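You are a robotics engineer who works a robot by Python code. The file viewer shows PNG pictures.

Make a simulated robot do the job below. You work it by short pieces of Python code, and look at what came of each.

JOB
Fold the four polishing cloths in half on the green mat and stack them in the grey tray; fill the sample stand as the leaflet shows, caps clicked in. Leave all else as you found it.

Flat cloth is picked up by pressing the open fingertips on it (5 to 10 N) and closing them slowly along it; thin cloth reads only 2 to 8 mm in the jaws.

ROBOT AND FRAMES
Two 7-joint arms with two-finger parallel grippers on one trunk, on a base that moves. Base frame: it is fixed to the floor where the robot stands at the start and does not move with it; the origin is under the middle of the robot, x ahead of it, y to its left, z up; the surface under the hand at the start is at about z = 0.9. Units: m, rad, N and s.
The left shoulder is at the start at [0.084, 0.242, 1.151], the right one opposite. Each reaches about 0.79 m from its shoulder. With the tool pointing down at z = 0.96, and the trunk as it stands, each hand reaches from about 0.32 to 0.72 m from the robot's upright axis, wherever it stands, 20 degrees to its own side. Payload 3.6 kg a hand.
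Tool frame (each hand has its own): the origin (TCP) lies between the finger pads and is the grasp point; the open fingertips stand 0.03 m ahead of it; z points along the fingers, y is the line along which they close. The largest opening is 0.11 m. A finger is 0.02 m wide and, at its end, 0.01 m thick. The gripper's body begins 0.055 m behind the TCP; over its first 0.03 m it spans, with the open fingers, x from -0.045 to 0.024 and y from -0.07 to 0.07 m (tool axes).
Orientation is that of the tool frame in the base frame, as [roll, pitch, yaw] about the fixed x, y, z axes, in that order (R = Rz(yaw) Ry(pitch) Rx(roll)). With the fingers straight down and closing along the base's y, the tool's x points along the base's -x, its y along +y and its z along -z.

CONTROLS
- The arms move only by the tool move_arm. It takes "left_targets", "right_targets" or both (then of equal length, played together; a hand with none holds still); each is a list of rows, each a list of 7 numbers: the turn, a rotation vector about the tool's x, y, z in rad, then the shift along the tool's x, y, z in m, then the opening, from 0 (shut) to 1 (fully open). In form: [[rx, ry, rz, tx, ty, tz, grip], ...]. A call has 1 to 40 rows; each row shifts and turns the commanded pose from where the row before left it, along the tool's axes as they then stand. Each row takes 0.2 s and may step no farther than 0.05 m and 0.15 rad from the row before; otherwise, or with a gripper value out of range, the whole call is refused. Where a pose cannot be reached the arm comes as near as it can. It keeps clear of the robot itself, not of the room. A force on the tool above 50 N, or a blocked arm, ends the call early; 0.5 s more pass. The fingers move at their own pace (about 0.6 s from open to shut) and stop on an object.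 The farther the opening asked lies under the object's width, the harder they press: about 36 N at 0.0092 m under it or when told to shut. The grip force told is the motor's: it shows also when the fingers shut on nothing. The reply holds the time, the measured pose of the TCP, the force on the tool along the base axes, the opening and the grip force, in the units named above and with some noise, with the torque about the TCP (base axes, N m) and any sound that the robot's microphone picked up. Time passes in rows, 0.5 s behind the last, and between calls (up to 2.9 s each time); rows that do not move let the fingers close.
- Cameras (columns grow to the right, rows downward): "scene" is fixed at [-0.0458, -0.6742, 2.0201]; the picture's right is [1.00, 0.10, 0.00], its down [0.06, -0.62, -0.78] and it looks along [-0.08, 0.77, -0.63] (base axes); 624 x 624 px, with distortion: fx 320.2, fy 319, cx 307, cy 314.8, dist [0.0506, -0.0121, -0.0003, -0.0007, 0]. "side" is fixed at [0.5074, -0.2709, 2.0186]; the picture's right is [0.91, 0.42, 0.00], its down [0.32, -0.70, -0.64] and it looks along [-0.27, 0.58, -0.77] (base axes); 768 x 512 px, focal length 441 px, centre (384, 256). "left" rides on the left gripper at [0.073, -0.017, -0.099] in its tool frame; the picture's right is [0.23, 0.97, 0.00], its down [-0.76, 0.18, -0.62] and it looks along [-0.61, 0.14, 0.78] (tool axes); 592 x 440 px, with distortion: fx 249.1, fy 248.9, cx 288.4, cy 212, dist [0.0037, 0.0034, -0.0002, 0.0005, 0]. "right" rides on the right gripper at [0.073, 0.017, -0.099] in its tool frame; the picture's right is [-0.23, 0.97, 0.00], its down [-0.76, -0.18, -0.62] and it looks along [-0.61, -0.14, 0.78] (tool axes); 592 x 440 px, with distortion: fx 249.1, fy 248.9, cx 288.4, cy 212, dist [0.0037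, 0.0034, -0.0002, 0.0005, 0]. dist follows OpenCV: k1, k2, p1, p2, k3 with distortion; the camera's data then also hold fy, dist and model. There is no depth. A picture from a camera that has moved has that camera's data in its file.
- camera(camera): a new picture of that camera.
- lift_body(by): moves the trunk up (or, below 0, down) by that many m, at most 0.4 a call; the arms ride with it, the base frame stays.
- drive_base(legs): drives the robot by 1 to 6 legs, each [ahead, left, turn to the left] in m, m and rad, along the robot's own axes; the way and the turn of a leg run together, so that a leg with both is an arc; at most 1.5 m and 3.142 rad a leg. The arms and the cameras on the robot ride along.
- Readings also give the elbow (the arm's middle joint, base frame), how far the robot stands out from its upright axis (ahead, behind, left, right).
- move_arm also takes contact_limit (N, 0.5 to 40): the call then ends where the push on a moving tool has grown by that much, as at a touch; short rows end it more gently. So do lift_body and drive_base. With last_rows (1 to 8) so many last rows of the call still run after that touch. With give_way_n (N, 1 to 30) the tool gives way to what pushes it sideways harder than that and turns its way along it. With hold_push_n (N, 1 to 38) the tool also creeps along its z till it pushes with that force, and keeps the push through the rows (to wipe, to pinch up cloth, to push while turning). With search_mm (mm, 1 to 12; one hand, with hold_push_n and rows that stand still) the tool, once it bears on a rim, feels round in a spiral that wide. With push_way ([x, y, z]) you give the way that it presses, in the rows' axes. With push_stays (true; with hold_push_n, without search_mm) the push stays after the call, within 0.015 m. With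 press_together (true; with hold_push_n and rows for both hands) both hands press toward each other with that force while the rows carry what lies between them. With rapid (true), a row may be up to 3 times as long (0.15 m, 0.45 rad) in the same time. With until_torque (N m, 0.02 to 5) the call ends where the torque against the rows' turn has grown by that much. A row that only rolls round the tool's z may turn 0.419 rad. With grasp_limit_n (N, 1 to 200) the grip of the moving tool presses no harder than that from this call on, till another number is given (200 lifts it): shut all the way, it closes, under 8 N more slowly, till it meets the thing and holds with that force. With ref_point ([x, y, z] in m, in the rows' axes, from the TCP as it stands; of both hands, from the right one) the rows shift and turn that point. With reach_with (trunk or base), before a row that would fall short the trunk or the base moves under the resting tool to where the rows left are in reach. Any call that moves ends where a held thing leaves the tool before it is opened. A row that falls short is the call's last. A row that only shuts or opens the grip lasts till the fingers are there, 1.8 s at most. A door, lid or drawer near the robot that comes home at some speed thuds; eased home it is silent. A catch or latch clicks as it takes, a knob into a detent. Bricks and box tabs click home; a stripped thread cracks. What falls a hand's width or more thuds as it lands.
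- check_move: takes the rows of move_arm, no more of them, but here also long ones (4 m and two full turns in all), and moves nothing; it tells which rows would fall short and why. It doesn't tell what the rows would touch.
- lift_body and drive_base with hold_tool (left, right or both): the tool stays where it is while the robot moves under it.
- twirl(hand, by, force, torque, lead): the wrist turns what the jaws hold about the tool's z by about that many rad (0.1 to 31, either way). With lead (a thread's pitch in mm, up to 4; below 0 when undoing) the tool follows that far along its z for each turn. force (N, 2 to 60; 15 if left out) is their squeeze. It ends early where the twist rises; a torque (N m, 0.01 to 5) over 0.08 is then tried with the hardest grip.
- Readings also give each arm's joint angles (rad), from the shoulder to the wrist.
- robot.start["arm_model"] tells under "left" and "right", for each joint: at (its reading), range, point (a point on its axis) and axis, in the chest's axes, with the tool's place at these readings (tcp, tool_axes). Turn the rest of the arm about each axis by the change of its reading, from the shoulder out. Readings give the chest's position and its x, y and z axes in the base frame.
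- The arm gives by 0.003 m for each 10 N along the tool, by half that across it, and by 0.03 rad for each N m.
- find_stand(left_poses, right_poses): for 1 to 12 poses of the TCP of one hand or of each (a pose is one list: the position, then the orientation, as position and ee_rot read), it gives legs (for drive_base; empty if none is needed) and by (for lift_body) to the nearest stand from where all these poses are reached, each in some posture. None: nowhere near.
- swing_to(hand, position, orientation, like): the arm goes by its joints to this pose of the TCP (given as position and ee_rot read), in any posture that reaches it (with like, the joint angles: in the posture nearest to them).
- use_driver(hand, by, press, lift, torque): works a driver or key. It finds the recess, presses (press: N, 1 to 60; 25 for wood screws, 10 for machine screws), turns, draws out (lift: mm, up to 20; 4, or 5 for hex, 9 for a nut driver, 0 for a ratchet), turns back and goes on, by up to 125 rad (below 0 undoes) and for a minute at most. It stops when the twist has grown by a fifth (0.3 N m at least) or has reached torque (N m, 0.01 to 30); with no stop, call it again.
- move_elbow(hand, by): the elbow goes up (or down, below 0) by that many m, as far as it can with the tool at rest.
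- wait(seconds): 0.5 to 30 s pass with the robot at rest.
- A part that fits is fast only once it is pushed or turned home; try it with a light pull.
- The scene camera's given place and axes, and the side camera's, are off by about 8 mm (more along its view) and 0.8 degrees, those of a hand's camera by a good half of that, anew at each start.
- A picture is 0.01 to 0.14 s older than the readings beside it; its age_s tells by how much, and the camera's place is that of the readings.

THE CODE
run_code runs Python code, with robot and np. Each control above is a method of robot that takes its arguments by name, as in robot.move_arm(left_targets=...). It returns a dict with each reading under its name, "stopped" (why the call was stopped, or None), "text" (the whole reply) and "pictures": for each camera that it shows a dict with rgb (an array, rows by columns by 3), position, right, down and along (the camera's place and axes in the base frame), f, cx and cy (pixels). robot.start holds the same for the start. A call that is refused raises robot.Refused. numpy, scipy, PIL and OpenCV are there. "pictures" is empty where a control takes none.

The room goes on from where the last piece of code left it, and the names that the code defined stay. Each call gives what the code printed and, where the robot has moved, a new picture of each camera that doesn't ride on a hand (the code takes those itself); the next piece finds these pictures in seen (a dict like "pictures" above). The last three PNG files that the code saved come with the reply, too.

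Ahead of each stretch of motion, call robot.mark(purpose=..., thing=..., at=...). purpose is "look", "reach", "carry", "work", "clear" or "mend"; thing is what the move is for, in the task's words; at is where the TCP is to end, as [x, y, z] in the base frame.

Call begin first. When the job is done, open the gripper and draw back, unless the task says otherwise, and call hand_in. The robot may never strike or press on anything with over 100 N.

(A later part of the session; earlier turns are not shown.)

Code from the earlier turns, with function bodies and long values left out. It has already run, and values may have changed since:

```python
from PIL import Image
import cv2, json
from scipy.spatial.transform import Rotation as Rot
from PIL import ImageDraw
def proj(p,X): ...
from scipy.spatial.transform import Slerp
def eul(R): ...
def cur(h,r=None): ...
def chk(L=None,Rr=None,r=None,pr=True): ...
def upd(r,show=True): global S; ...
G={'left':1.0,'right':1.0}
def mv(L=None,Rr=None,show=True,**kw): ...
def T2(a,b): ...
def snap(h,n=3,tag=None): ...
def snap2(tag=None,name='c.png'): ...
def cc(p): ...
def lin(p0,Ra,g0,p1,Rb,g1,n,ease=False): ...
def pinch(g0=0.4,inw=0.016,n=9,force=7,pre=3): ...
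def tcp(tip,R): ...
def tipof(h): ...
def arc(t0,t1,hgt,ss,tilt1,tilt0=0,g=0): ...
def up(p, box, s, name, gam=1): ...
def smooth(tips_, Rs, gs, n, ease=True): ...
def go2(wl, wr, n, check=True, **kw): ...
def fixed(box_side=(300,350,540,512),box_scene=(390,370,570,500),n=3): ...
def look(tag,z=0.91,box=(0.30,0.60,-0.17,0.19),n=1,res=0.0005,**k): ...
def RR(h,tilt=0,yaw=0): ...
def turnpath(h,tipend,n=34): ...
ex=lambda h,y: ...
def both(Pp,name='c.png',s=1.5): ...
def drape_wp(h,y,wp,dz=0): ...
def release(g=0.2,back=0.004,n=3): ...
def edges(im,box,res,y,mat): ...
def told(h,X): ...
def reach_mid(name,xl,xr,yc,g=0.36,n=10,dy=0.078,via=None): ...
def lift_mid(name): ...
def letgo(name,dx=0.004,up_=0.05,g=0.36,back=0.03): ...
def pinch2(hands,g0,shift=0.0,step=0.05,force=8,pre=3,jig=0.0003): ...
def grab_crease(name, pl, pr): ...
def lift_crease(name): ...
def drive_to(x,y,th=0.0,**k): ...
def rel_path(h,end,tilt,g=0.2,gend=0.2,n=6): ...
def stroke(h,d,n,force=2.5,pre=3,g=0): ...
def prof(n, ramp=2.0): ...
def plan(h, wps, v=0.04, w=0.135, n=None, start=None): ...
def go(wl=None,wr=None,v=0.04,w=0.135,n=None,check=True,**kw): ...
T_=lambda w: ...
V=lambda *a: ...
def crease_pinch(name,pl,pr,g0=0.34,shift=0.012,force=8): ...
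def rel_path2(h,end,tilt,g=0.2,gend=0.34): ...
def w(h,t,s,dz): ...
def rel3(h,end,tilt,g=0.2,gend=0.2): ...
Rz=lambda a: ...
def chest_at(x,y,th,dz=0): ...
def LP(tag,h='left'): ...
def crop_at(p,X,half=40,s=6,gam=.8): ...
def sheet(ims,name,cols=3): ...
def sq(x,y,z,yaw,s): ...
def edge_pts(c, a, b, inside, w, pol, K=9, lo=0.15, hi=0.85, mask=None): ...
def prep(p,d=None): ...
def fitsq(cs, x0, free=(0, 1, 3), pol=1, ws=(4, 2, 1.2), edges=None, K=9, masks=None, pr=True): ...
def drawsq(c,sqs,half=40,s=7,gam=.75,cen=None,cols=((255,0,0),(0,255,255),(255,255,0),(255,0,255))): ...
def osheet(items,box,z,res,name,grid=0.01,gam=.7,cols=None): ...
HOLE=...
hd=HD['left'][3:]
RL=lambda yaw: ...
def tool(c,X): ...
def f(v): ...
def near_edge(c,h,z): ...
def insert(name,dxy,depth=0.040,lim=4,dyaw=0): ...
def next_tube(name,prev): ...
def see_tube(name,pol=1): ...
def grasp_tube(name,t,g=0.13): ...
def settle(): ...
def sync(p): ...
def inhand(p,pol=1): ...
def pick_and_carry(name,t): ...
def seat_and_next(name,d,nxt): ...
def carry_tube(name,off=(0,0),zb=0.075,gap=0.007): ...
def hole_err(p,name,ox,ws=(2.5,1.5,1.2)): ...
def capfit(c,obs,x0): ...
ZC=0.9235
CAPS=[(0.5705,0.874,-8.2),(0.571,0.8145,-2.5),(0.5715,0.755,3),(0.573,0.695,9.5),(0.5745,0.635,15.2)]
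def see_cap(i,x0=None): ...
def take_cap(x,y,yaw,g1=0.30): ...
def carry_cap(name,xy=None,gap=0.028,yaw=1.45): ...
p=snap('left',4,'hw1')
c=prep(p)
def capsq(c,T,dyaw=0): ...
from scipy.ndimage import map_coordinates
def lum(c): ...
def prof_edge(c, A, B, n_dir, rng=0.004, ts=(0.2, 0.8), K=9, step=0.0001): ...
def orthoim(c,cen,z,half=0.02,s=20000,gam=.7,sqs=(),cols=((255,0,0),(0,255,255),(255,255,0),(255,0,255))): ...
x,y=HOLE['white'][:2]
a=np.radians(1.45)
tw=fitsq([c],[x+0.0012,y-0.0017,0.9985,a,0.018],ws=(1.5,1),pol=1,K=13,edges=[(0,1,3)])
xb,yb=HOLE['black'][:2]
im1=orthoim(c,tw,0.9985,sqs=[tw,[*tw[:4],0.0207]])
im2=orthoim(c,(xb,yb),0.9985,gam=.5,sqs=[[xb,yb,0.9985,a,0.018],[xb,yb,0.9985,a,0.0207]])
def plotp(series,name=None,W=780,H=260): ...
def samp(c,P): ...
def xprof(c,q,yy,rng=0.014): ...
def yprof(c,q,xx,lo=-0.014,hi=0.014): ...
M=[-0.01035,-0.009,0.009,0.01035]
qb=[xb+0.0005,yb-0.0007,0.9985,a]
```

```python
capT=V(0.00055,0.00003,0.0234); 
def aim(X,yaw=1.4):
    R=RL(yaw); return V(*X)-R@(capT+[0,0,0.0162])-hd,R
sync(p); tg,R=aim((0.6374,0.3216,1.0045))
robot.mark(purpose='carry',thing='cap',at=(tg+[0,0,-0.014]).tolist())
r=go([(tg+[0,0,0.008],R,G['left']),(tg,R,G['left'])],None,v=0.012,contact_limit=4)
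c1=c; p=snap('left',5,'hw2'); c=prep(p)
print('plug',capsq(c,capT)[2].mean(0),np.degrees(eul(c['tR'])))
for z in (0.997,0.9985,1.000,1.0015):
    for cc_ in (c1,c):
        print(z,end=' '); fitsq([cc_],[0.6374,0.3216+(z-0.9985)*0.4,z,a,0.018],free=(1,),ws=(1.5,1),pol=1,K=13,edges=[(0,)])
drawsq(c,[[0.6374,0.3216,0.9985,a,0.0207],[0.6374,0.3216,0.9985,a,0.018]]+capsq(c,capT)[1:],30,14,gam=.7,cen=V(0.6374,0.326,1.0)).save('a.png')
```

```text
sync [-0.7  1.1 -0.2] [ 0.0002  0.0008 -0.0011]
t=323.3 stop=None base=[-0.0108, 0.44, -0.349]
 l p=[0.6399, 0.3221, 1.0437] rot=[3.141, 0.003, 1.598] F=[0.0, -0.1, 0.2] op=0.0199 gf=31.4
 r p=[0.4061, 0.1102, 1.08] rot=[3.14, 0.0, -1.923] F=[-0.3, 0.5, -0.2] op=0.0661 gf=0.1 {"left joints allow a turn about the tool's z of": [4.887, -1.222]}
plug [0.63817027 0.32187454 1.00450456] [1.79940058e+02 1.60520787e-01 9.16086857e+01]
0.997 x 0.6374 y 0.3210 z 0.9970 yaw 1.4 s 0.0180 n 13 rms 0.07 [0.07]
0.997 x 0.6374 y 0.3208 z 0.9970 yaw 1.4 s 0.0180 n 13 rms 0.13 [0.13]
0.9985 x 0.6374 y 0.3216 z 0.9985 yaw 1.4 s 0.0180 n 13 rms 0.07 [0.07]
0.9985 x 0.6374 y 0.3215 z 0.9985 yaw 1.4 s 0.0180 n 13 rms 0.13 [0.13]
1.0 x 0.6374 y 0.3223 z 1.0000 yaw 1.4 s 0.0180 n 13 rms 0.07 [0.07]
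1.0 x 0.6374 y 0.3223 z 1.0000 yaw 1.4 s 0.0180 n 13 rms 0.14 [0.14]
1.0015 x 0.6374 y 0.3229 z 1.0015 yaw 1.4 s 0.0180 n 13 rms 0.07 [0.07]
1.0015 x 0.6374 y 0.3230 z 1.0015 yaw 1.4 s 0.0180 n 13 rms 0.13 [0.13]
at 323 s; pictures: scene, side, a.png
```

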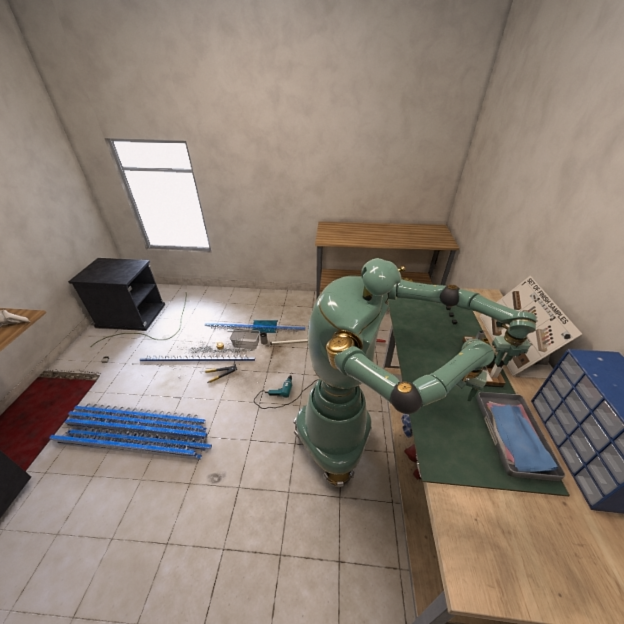

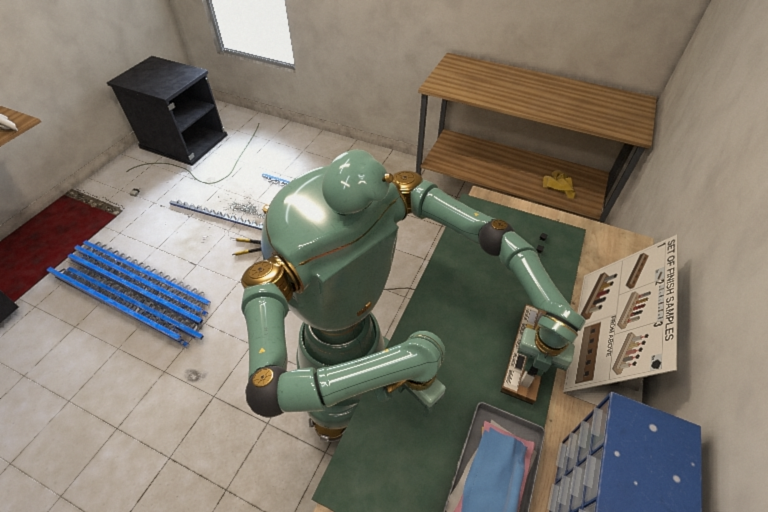

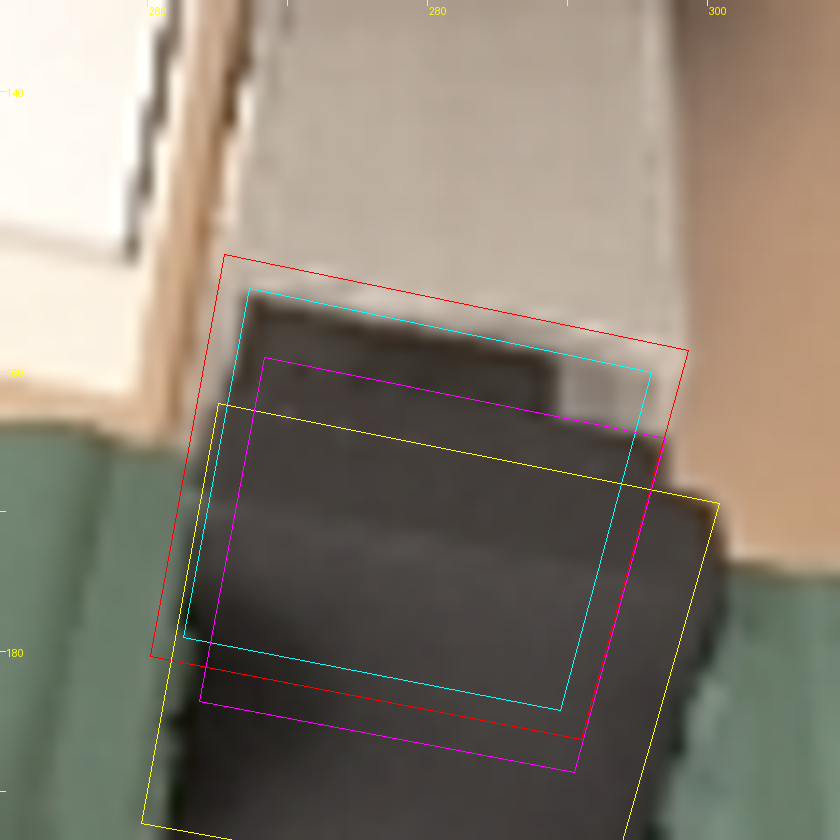

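```python
sync(p)
def lower(dxy,depth=0.017,lim=4,dyaw=0,first=0.0015):
    p0,R0_=cur('left'); g=G['left']; d=V(dxy[0],dxy[1],0); R=Rz(np.radians(dyaw))@R0_
    robot.mark(purpose='work',thing='cap',at=(p0+d+[0,0,-0.013]).tolist())
    L=[(p0+d+[0,0,-first],R,g)]+[(p0+d+[0,0,-z],R,g) for z in np.arange(first+0.0015,depth+1e-6,0.0015)]
    return mv(L,None,contact_limit=lim)
r=lower((-0.00075,0.0))
print(r['text'])
p=snap('left',4,'hw3'); c=prep(p)
print('plug',capsq(c,capT)[2].mean(0),np.degrees(eul(c['tR'])))
drawsq(c,[[0.6374,0.3219,0.9992,a,0.0207]]+capsq(c,capT)[1:],30,14,gam=.7,cen=V(0.6374,0.326,1.0)).save('a.png')
```

```text
sync [-0.5  1.1 -0. ] [-0.0003  0.0008 -0.0028]
t=326.2 stop=stopped in row 11 (left hand): the force on the tool changed by as much as was asked; the commanded pose now lies on the row's line, as far along as the tool got base=[-0.0108, 0.44, -0.349]
 l p=[0.6393, 0.3213, 1.0314] rot=[3.141, 0.003, 1.598] F=[-0.2, -0.1, 2.0] op=0.0199 gf=31.3
 r p=[0.4058, 0.1103, 1.0801] rot=[3.14, 0.002, -1.923] F=[-0.3, 0.4, -0.2] op=0.0661 gf=0.1 {"left joints allow a turn about the tool's z of": [4.887, -1.222], 'stopped in row 11 (left hand)': "the force on the tool changed by as much as was asked; the commanded pose now lies on the row's line, as far along as the tool got"}
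t: 326.2
left_position: [0.6393, 0.3213, 1.0314]
left_ee_rot: [3.141, 0.003, 1.598]
left_wrist_force: [-0.2, -0.1, 2.0]
left_torque: [0.01, 0.02, 0.01]
left_opening: 0.0199
left_grip_force: 31.3
left_joint angles: [1.847, 0.138, -1.497, 0.733, -2.283, 2.096, 1.84]
left_elbow: [0.45, 0.538, 1.185]
right_position: [0.4058, 0.1103, 1.0801]
right_ee_rot: [3.14, 0.002, -1.923]
right_wrist_force: [-0.3, 0.4, -0.2]
right_torque: [-0.05, -0.05, 0.0]
right_opening: 0.0661
right_grip_force: 0.1
right_joint angles: [2.019, 0.618, -1.566, 1.686, -2.053, 2.11, 1.927]
right_elbow: [0.174, -0.058, 1.225]
left joints allow a turn about the tool's z of: [4.887, -1.222]
trunk travel left (down, up): [-0.269, 0.494]
robot x, y, heading: [-0.0108, 0.44, -0.349]
stands out: [0.71, 0.3, 0.32, 0.46]
chest position: [0.0506, 0.4139, 1.1552]
chest axes: [[0.9223, -0.3433, -0.1775], [0.3488, 0.9372, 0.0001], [0.1663, -0.062, 0.9841]]
stopped in row 11 (left hand): the force on the tool changed by as much as was asked; the commanded pose now lies on the row's line, as far along as the tool got
plug [0.6374477  0.32121972 0.99213011] [179.95865261   0.18493899  91.62501852]
at 326 s; pictures: scene, side, a.png
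```

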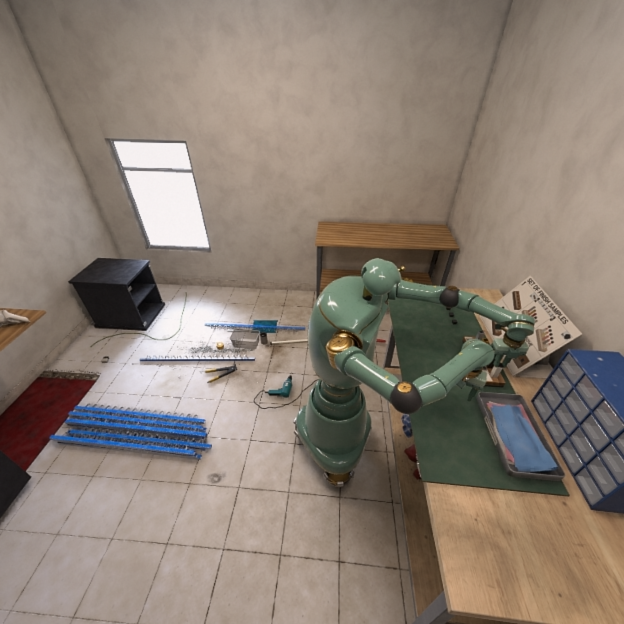

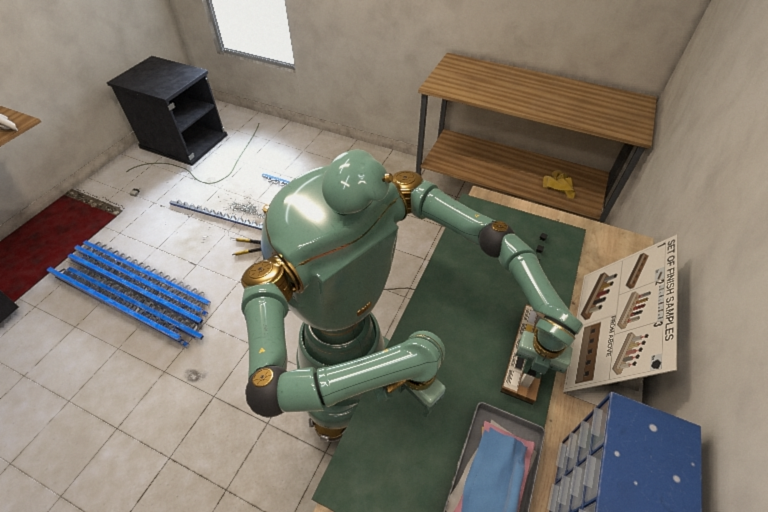

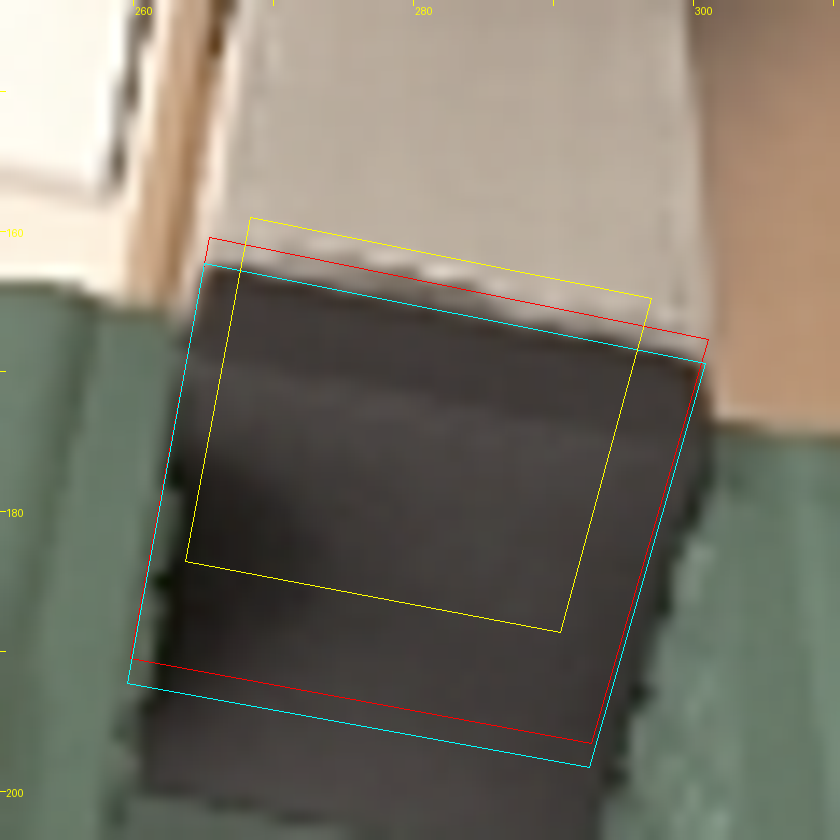

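```python
def press(n,rows=6):
    g=G['left']; robot.mark(purpose='work',thing='cap',at=(cur('left')[0]-[0,0,0.002]).tolist())
    r=upd(robot.move_arm(left_targets=[[0,0,0,0,0,0,g]]*rows,hold_push_n=n))
    print([l for l in r['text'].split('\n') if not l.startswith(('left_','right_','chest','stands','trunk','robot x','left joints'))]); return r
r=press(25)
p=snap('left',4,'hw4'); c=prep(p)
print('plug',capsq(c,capT)[2].mean(0),np.degrees(eul(c['tR'])))
drawsq(c,capsq(c,capT)[:2],30,14,gam=.7,cen=V(0.6374,0.326,1.0)).save('a.png')
```

```text
t=327.7 stop=None base=[-0.0108, 0.44, -0.349]
 l p=[0.6376, 0.3213, 1.0308] rot=[3.133, 0.007, 1.599] F=[0.7, -0.1, 24.5] op=0.0199 gf=31.2
 r p=[0.4044, 0.1105, 1.0804] rot=[-3.142, 0.002, -1.923] F=[-0.3, 0.6, -0.3] op=0.0661 gf=0.1 {'left_mean force': [0.78, -0.01, 19.68], 'right_mean force': [-0.3, 0.61, -0.31], "left joints allow a turn about the tool's z of": [4.887, -1.222]}
['t: 327.7']
plug [0.63620992 0.32110981 0.99164964] [179.50556908   0.40462133  91.58694706]
at 328 s; pictures: scene, side, a.png
```

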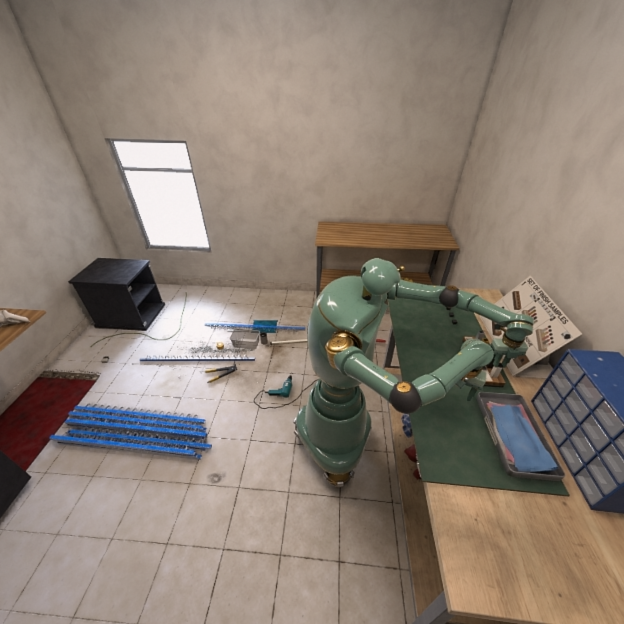

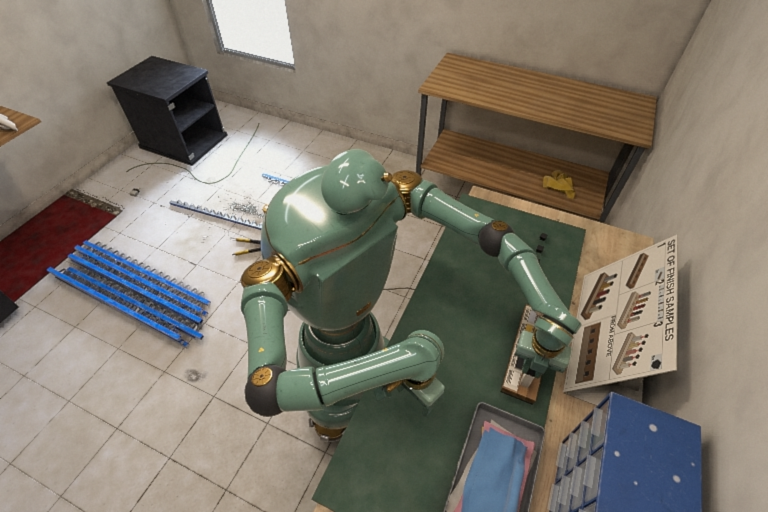

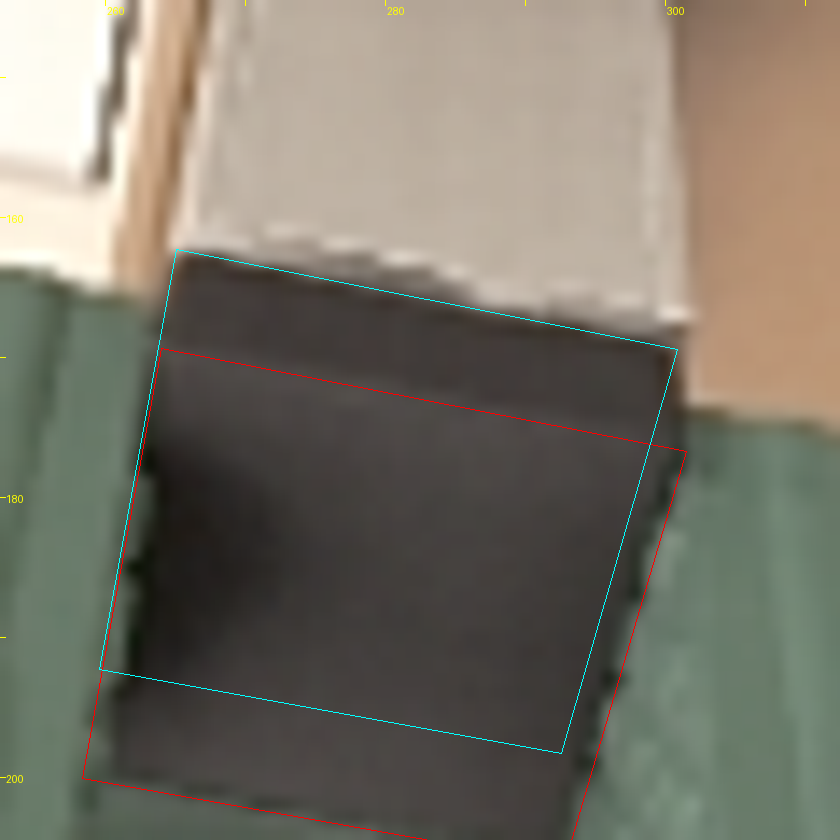

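```python
r=press(38,7)
p=snap('left',4,'hw5'); c=prep(p)
print('plug',capsq(c,capT)[2].mean(0),np.degrees(eul(c['tR'])))
drawsq(c,capsq(c,capT)[:2],30,14,gam=.7,cen=V(0.6374,0.326,1.0)).save('a.png')
```

```text
t=329.3 stop=None base=[-0.0108, 0.44, -0.349]
 l p=[0.6374, 0.3213, 1.0289] rot=[3.128, 0.007, 1.6] F=[1.1, 1.3, 36.8] op=0.0199 gf=30.5
 r p=[0.403, 0.1111, 1.0812] rot=[-3.142, 0.002, -1.923] F=[-0.4, 0.6, -0.2] op=0.0661 gf=0.1 {'left_mean force': [1.23, 0.84, 34.32], 'right_mean force': [-0.34, 0.65, -0.22], "left joints allow a turn about the tool's z of": [4.887, -1.222], 'heard': 'snap'}
['t: 329.3', 'heard: snap']
plug [0.63607568 0.32096806 0.98984861] [179.19197384   0.40290612  91.67236789]
at 329 s; pictures: scene, side, a.png
```

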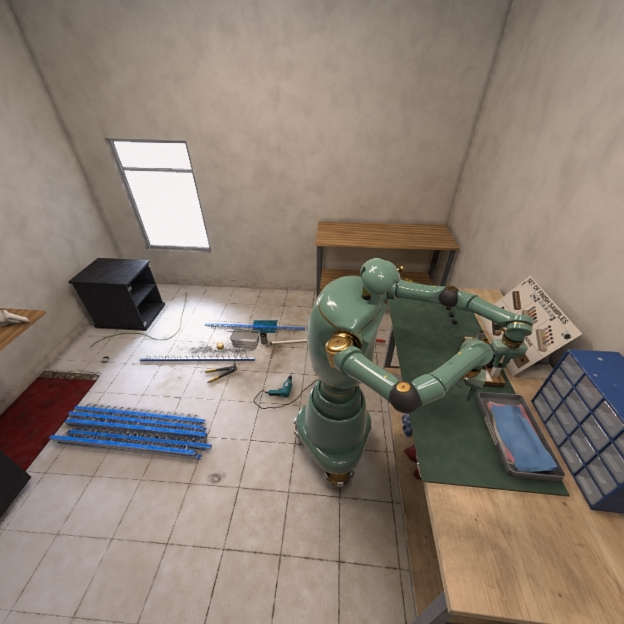

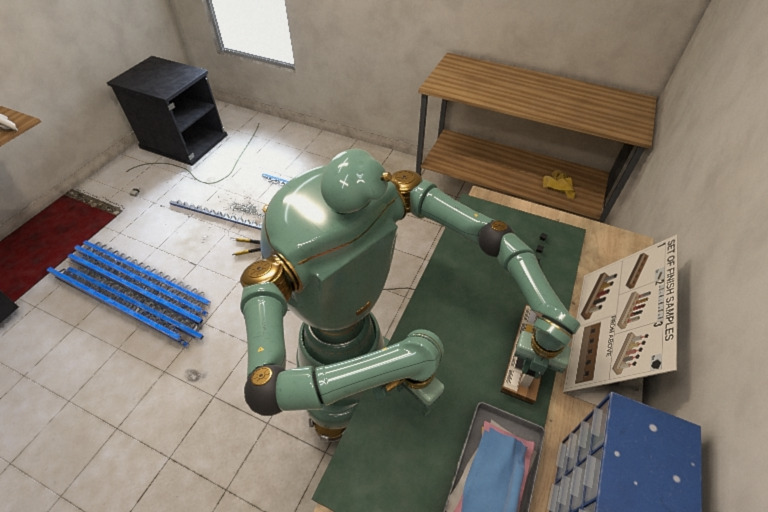

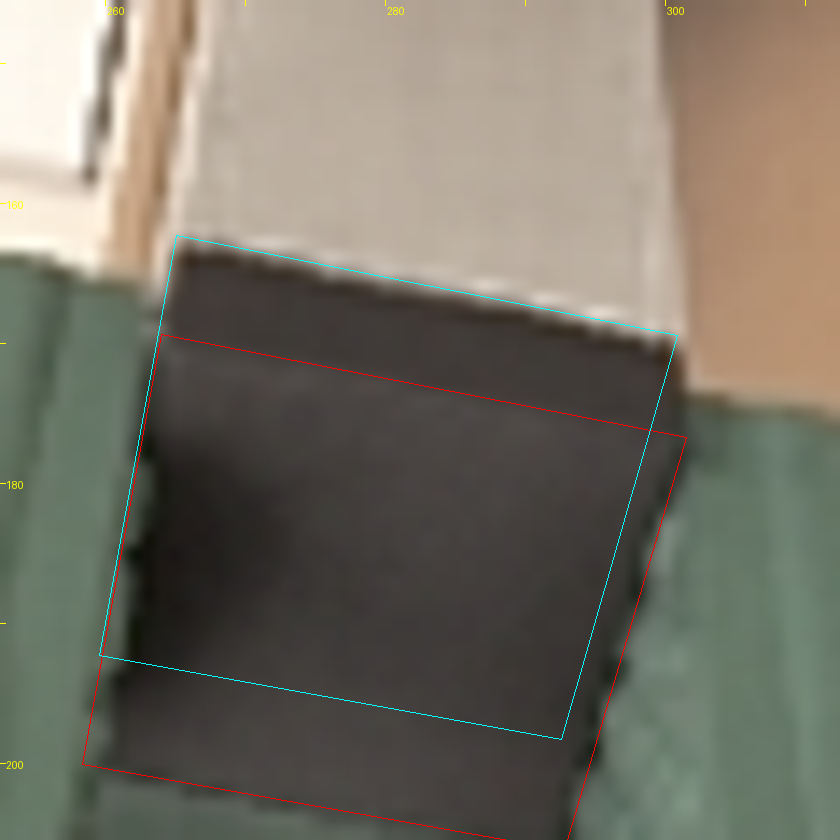

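```python
def pull(dz=0.006):
    g=G['left']; robot.mark(purpose='work',thing='cap',at=(cur('left')[0]+[0,0,dz]).tolist())
    return upd(robot.move_arm(left_targets=[[0,0,0,0,0,-dz/2,g]]*2))
r=pull()
p=snap('left',4,'hw6'); c=prep(p)
print('plug',capsq(c,capT)[2].mean(0),np.degrees(eul(c['tR'])))
drawsq(c,capsq(c,capT)[:1],50,9,gam=.7,cen=V(0.6374,0.335,1.0)).save('a.png')
```

```text
t=330.2 stop=None base=[-0.0108, 0.44, -0.349]
 l p=[0.6376, 0.3214, 1.029] rot=[3.129, 0.01, 1.6] F=[1.1, 1.0, 24.0] op=0.0199 gf=31.3
 r p=[0.4041, 0.1107, 1.081] rot=[-3.142, 0.002, -1.923] F=[-0.3, 0.6, -0.3] op=0.0661 gf=0.0 {"left joints allow a turn about the tool's z of": [4.887, -1.222]}
plug [0.63627385 0.32082454 0.98988476] [179.31877176   0.5410687   91.66771949]
at 330 s; pictures: scene, side, a.png
```

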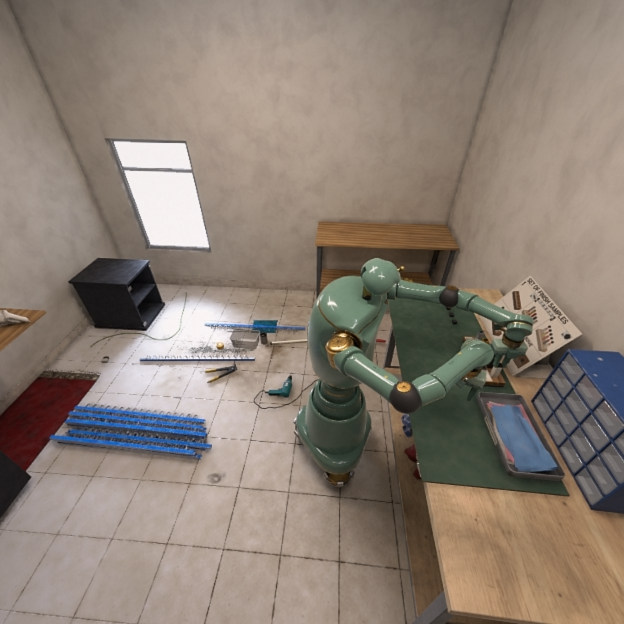

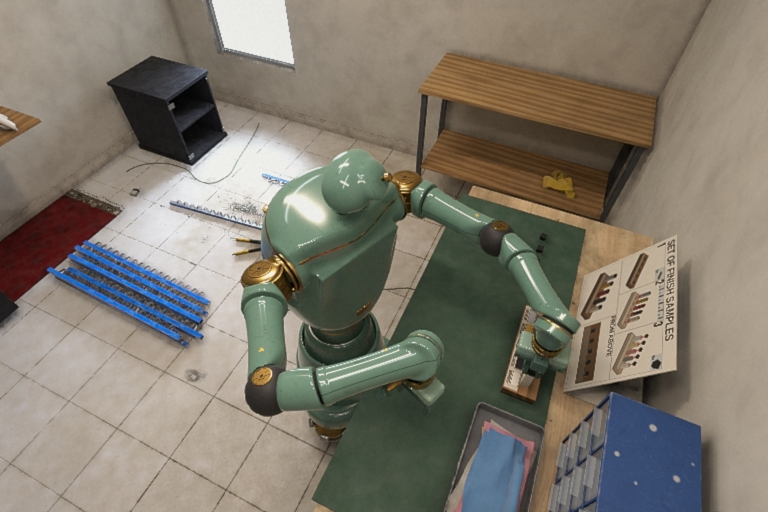

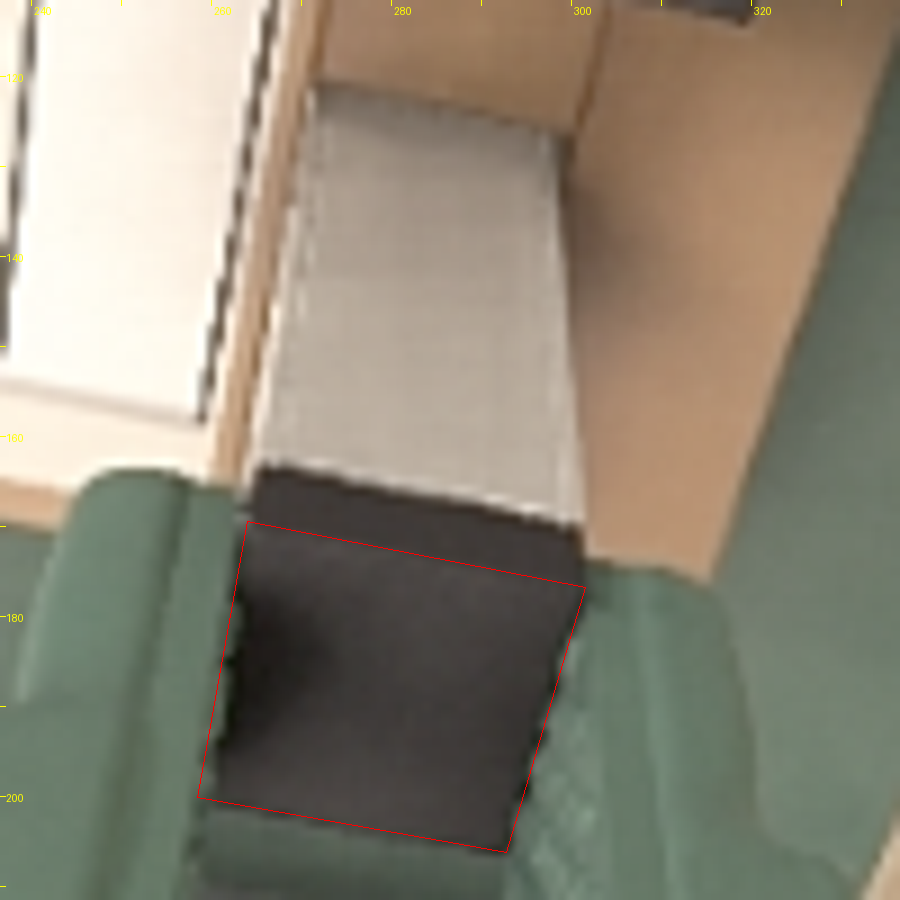

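```python
r=pull(0.0155)
p=snap('left',4,'hw7'); c=prep(p)
print('plug',capsq(c,capT)[2].mean(0),np.degrees(eul(c['tR'])))
drawsq(c,capsq(c,capT)[:1],50,9,gam=.7,cen=V(0.6374,0.335,1.0)).save('a.png')
```

```text
t=331.0 stop=None base=[-0.0108, 0.44, -0.349]
 l p=[0.6384, 0.3219, 1.0325] rot=[3.138, 0.009, 1.599] F=[-0.1, -0.1, 0.0] op=0.0199 gf=30.7
 r p=[0.4057, 0.1102, 1.0811] rot=[3.14, 0.002, -1.923] F=[-0.6, 0.7, -0.3] op=0.0661 gf=0.1 {"left joints allow a turn about the tool's z of": [4.887, -1.222]}
plug [0.63681685 0.32139309 0.99318709] [179.73979015   0.41266061  91.64366011]
at 331 s; pictures: scene, side, a.png
```

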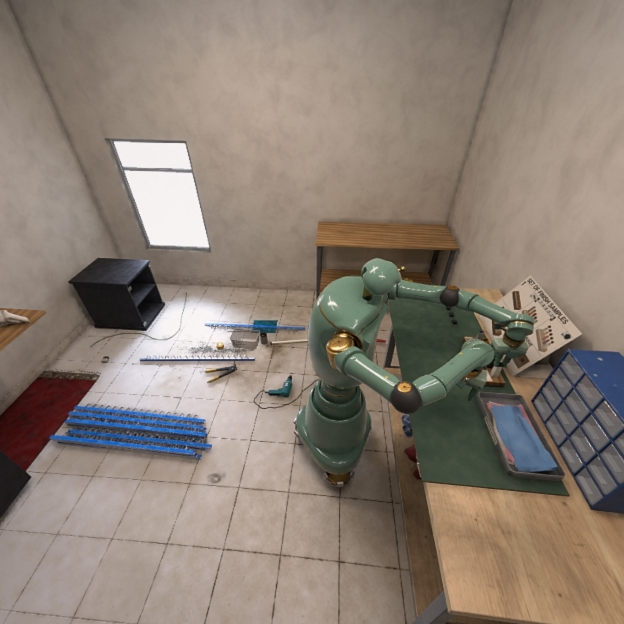

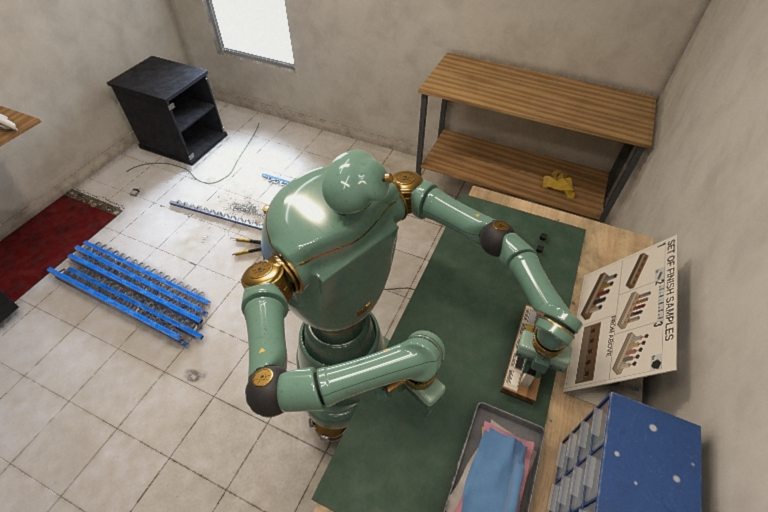

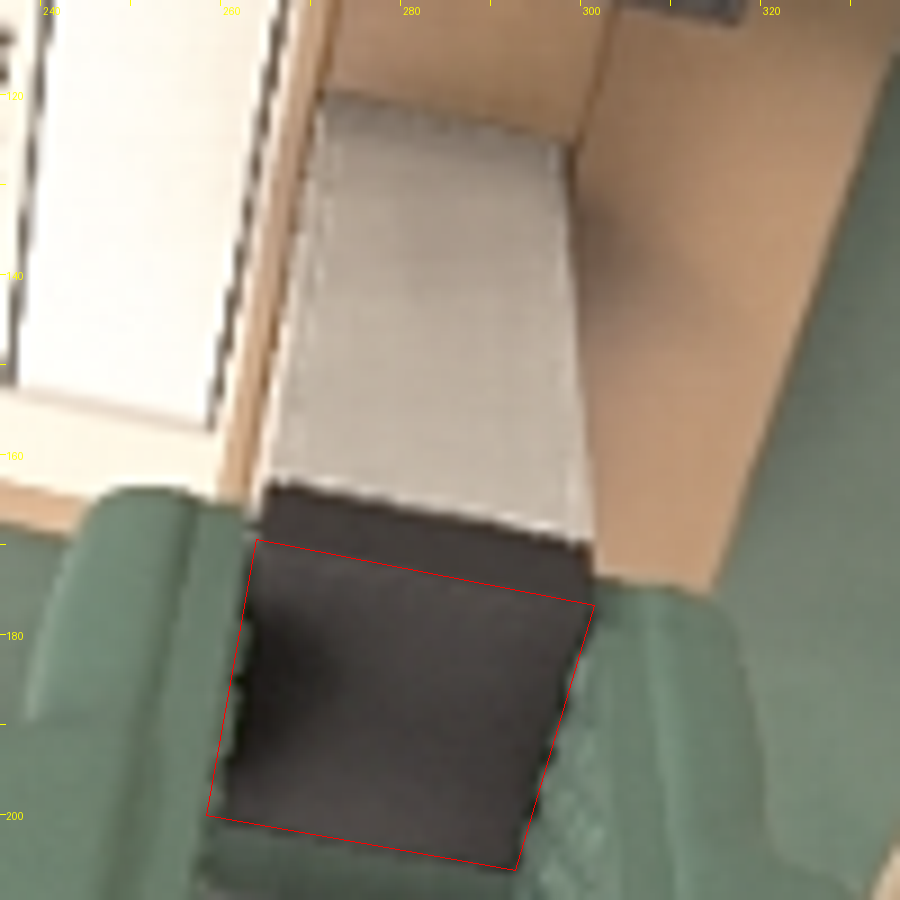

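```python
def setback_next(i,zs=1.0291):
    p0,R0_=cur('left'); g=G['left']; p1=V(p0[0],p0[1],zs)
    robot.mark(purpose='clear',thing='cap',at=(p1+[0,0,0.02]).tolist())
    mv([((p0+p1)/2,R0_,g),(p1,R0_,g),(p1,R0_,0.32)],None)
    x,y,a_=CAPS[i]; R=RL(a_+0.5); tg=V(x-0.001,y,0)-hd; tg[2]=0.967
    p0,R0_=cur('left'); Rm=Slerp([0,1],Rot.from_matrix([R0_,R]))
    robot.mark(purpose='reach',thing='cap',at=tg.tolist())
    ym=max(p0[1]+0.06,0.57)
    w=[(p0+[0,0.001,0.024],R0_,0.32),(V(0.595,ym,1.06),Rm(0.6).as_matrix(),0.32),(tg+[0,-0.008,0.03],R,0.32),(tg,R,0.32)]
    return go(w,None,v=0.04)
r=setback_next(3)
t=see_cap(3,(0.572,0.695,9.5))
Q={k:seen[k] for k in seen}
```

```text
t=331.8 stop=None base=[-0.0108, 0.44, -0.349]
 l p=[0.6388, 0.3212, 1.0282] rot=[3.138, 0.007, 1.601] F=[0.0, 0.0, 0.2] op=0.035 gf=0.1
 r p=[0.4061, 0.1101, 1.0805] rot=[3.14, 0.0, -1.923] F=[-0.4, 0.7, -0.6] op=0.0661 gf=0.1 {"left joints allow a turn about the tool's z of": [4.887, -1.222]}
t=335.1 stop=None base=[-0.0108, 0.44, -0.349]
 l p=[0.5741, 0.6976, 0.9681] rot=[-3.138, -0.007, 1.739] F=[0.0, 0.0, 0.1] op=0.035 gf=0.1
 r p=[0.4059, 0.1105, 1.0804] rot=[3.14, 0.0, -1.923] F=[-0.1, 0.4, -0.4] op=0.0661 gf=0.1 {"left joints allow a turn about the tool's z of": [4.887, -1.047]}
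x 0.5699 y 0.6938 z 0.9235 yaw 10.5 s 0.0207 n 52 rms 0.31 [0.31]
x 0.5699 y 0.6938 z 0.9235 yaw 10.5 s 0.0207 n 52 rms 0.31 [0.31]
sync [-0.3  1.2 -0.3] [-0.0009  0.0006 -0.0008]
at 335 s; pictures: scene, side, a.png
```

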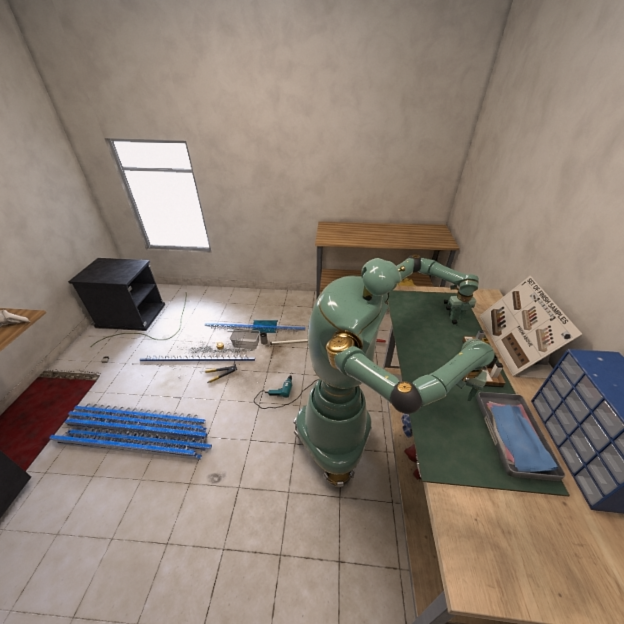

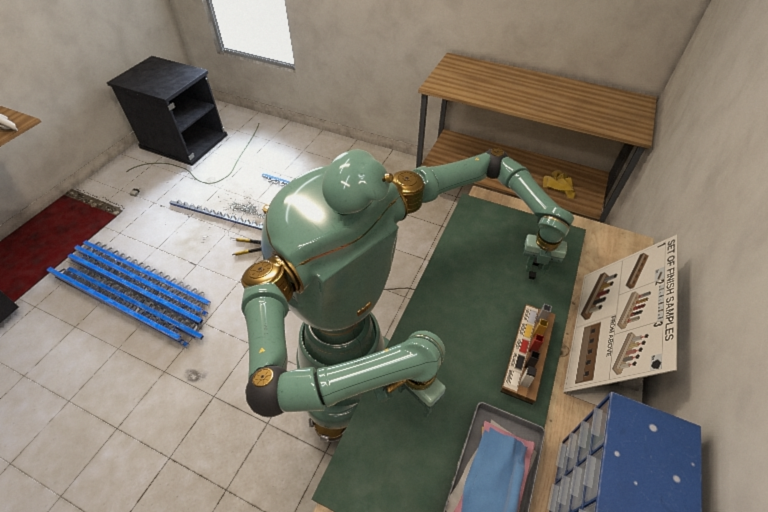

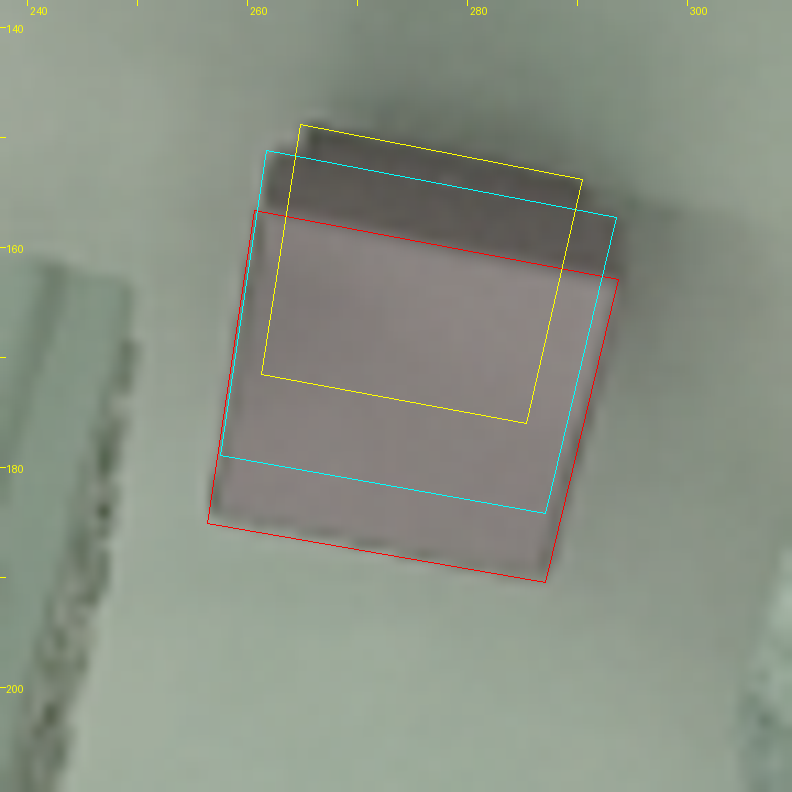

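```python
def inhand(tag,x,y,yaw):
    global p,c,capT
    p=snap('left',4,tag); c=prep(p)
    tt=fitsq([c],[x,y,ZC,np.radians(yaw),0.0207],ws=(2,1.2),pol='any',K=13,edges=[(0,2)],free=(1,3))
    T=tool(c,tt[:3])[0]; print('cap top in tool',(T*1000).round(2),'tool',np.degrees(eul(c['tR'])).round(2)); capT=V(T[0]-0.0001,0.00003,T[2])
    drawsq(c,capsq(c,capT),36,11,gam=.5).save('a.png'); sync(p)
r=take_cap(0.5702,0.6938,10.3)
inhand('g3',0.5702,0.6938,10.3)
```

```text
t=337.8 stop=None base=[-0.0108, 0.44, -0.349]
 l p=[0.5724, 0.694, 0.9472] rot=[3.142, 0.005, 1.751] F=[0.0, 0.1, 0.2] op=0.0199 gf=32.4
 r p=[0.406, 0.1104, 1.0803] rot=[3.14, 0.0, -1.923] F=[-0.2, 0.4, -0.5] op=0.0661 gf=0.0 {'left_mean force': [-0.02, -0.03, 0.23], 'right_mean force': [-0.24, 0.39, -0.46], "left joints allow a turn about the tool's z of": [4.887, -1.047]}
x 0.5702 y 0.6939 z 0.9235 yaw 9.7 s 0.0207 n 26 rms 0.13 [0.13]
cap top in tool [ 0.73 -0.27 24.07] tool [180.     0.3  100.33]
sync [-0.6  1.1 -0.1] [-0.0003  0.0003 -0.0019]
at 338 s; pictures: scene, side, a.png
```

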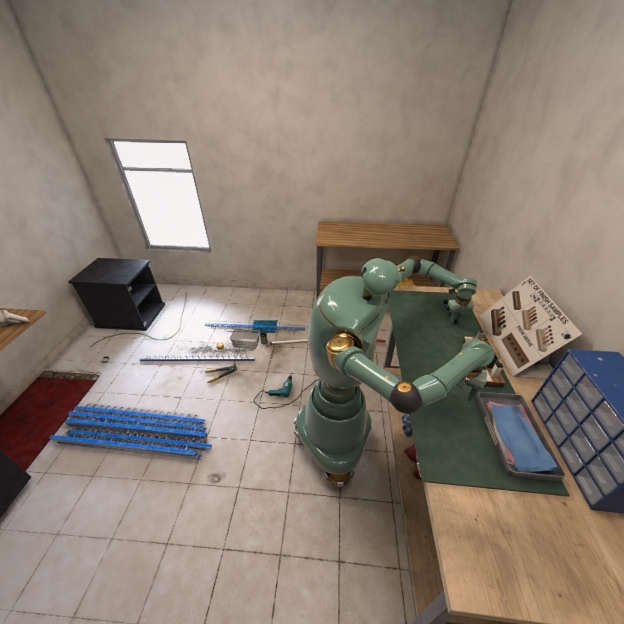

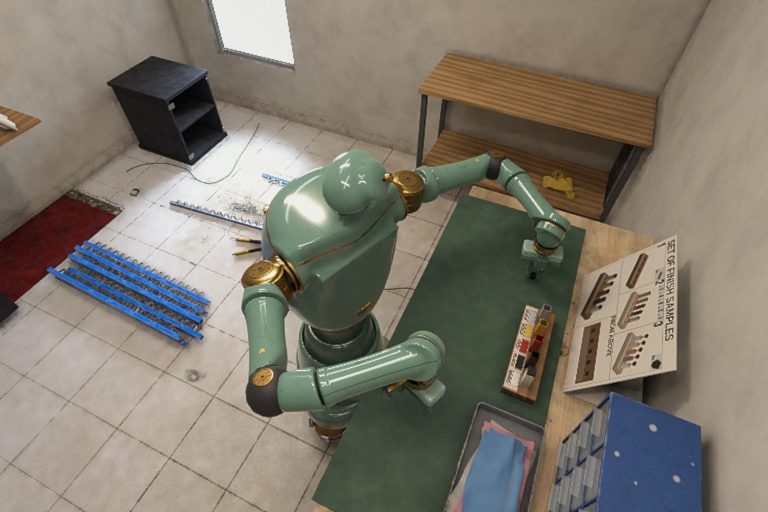

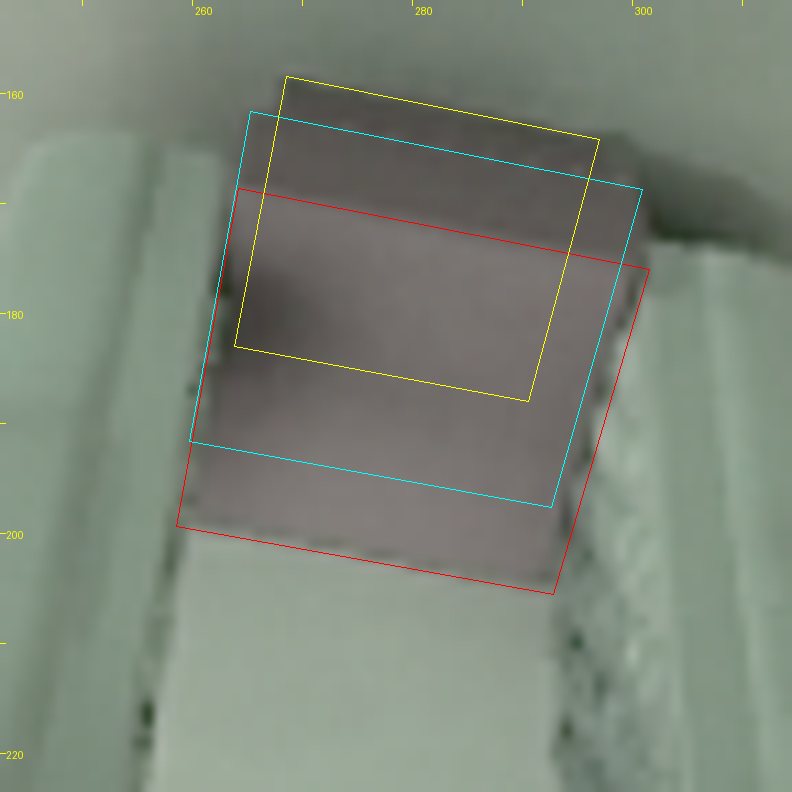

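```python
ZTT=0.998
def carry_cap(xy,gap=0.011,yaw=1.45):
    p0,R0_=cur('left'); g=G['left']; tg,R=aim((xy[0],xy[1],ZTT+gap),yaw)
    robot.mark(purpose='carry',thing='cap',at=tg.tolist())
    Rm=Slerp([0,1],Rot.from_matrix([R0_,R]))
    y1=max(0.615,p0[1]-0.12)
    w=[(p0+[0,0,0.025],R0_,g),(V(p0[0]+0.015,y1,1.05),Rm(0.5).as_matrix(),g),(V(tg[0]-0.008,min(y1-0.03,(y1+tg[1])/2),1.072),Rm(0.9).as_matrix(),g),(tg+[0,0.004,0.011],R,g),(tg,R,g)]
    L=plan('left',w,v=0.035); L+=[L[-1]]
    k=chk(L,None,pr=False); assert 'every row' in k['text'],k['text']
    print('lowest plug near tubes',min(q[0][2]-0.04 for q in L if q[0][1]<0.575))
    return mv(L,None)
def hover_fit(tag,xy,nxt=None,pol=1):
    global p,c,tw,tn
    p=snap('left',5,tag); c=prep(p); a=np.radians(1.45)
    plug=capsq(c,capT)[2].mean(0); print('plug',plug.round(5),np.degrees(eul(c['tR'])).round(2))
    tw=np.array([xy[0],xy[1],ZTT,a,0.018])
    ims=[orthoim(c,tw,ZTT,half=0.0195,gam=.6,sqs=[tw,[*tw[:4],0.0207]])]
    pr=[('tube x',*xprof(c,tw,np.linspace(0.0055,0.0075,5)),M),('tube y',*yprof(c,tw,np.linspace(-0.007,0.003,11)),M)]
    if nxt is not None:
        tn=np.array([nxt[0],nxt[1],ZTT,a,0.018]); ims.append(orthoim(c,tn,ZTT,half=0.0195,gam=.6,sqs=[tn,[*tn[:4],0.0207]]))
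        pr+=[('next x',*xprof(c,tn,np.linspace(-0.006,0.006,11)),M),('next y',*yprof(c,tn,np.linspace(-0.006,0.006,11)),M)]
    sheet(ims,'a.png',2); plotp(pr,'b.png'); sync(p); return plug
r=carry_cap((0.6358,0.3741))
plug=hover_fit('hk1',(0.6358,0.3741),HOLE['red'])
```

```text
lowest plug near tubes 1.0088365741963468
t=341.0 stop=None base=[-0.0108, 0.44, -0.349]
 l p=[0.6365, 0.3736, 1.0493] rot=[3.142, 0.0, 1.595] F=[-0.1, -0.3, 0.1] op=0.0199 gf=32.4
 r p=[0.4059, 0.1102, 1.0803] rot=[3.14, 0.0, -1.923] F=[-0.5, 0.6, -0.4] op=0.0661 gf=0.0 {"left joints allow a turn about the tool's z of": [4.887, -1.396]}
plug [0.6348  0.37364 1.00949] [ 1.7998e+02 -3.0000e-02  9.1410e+01]
sync [-0.5  1.2  0. ] [-0.0005  0.0011 -0.0023]
at 341 s; pictures: scene, side, a.png, b.png
```

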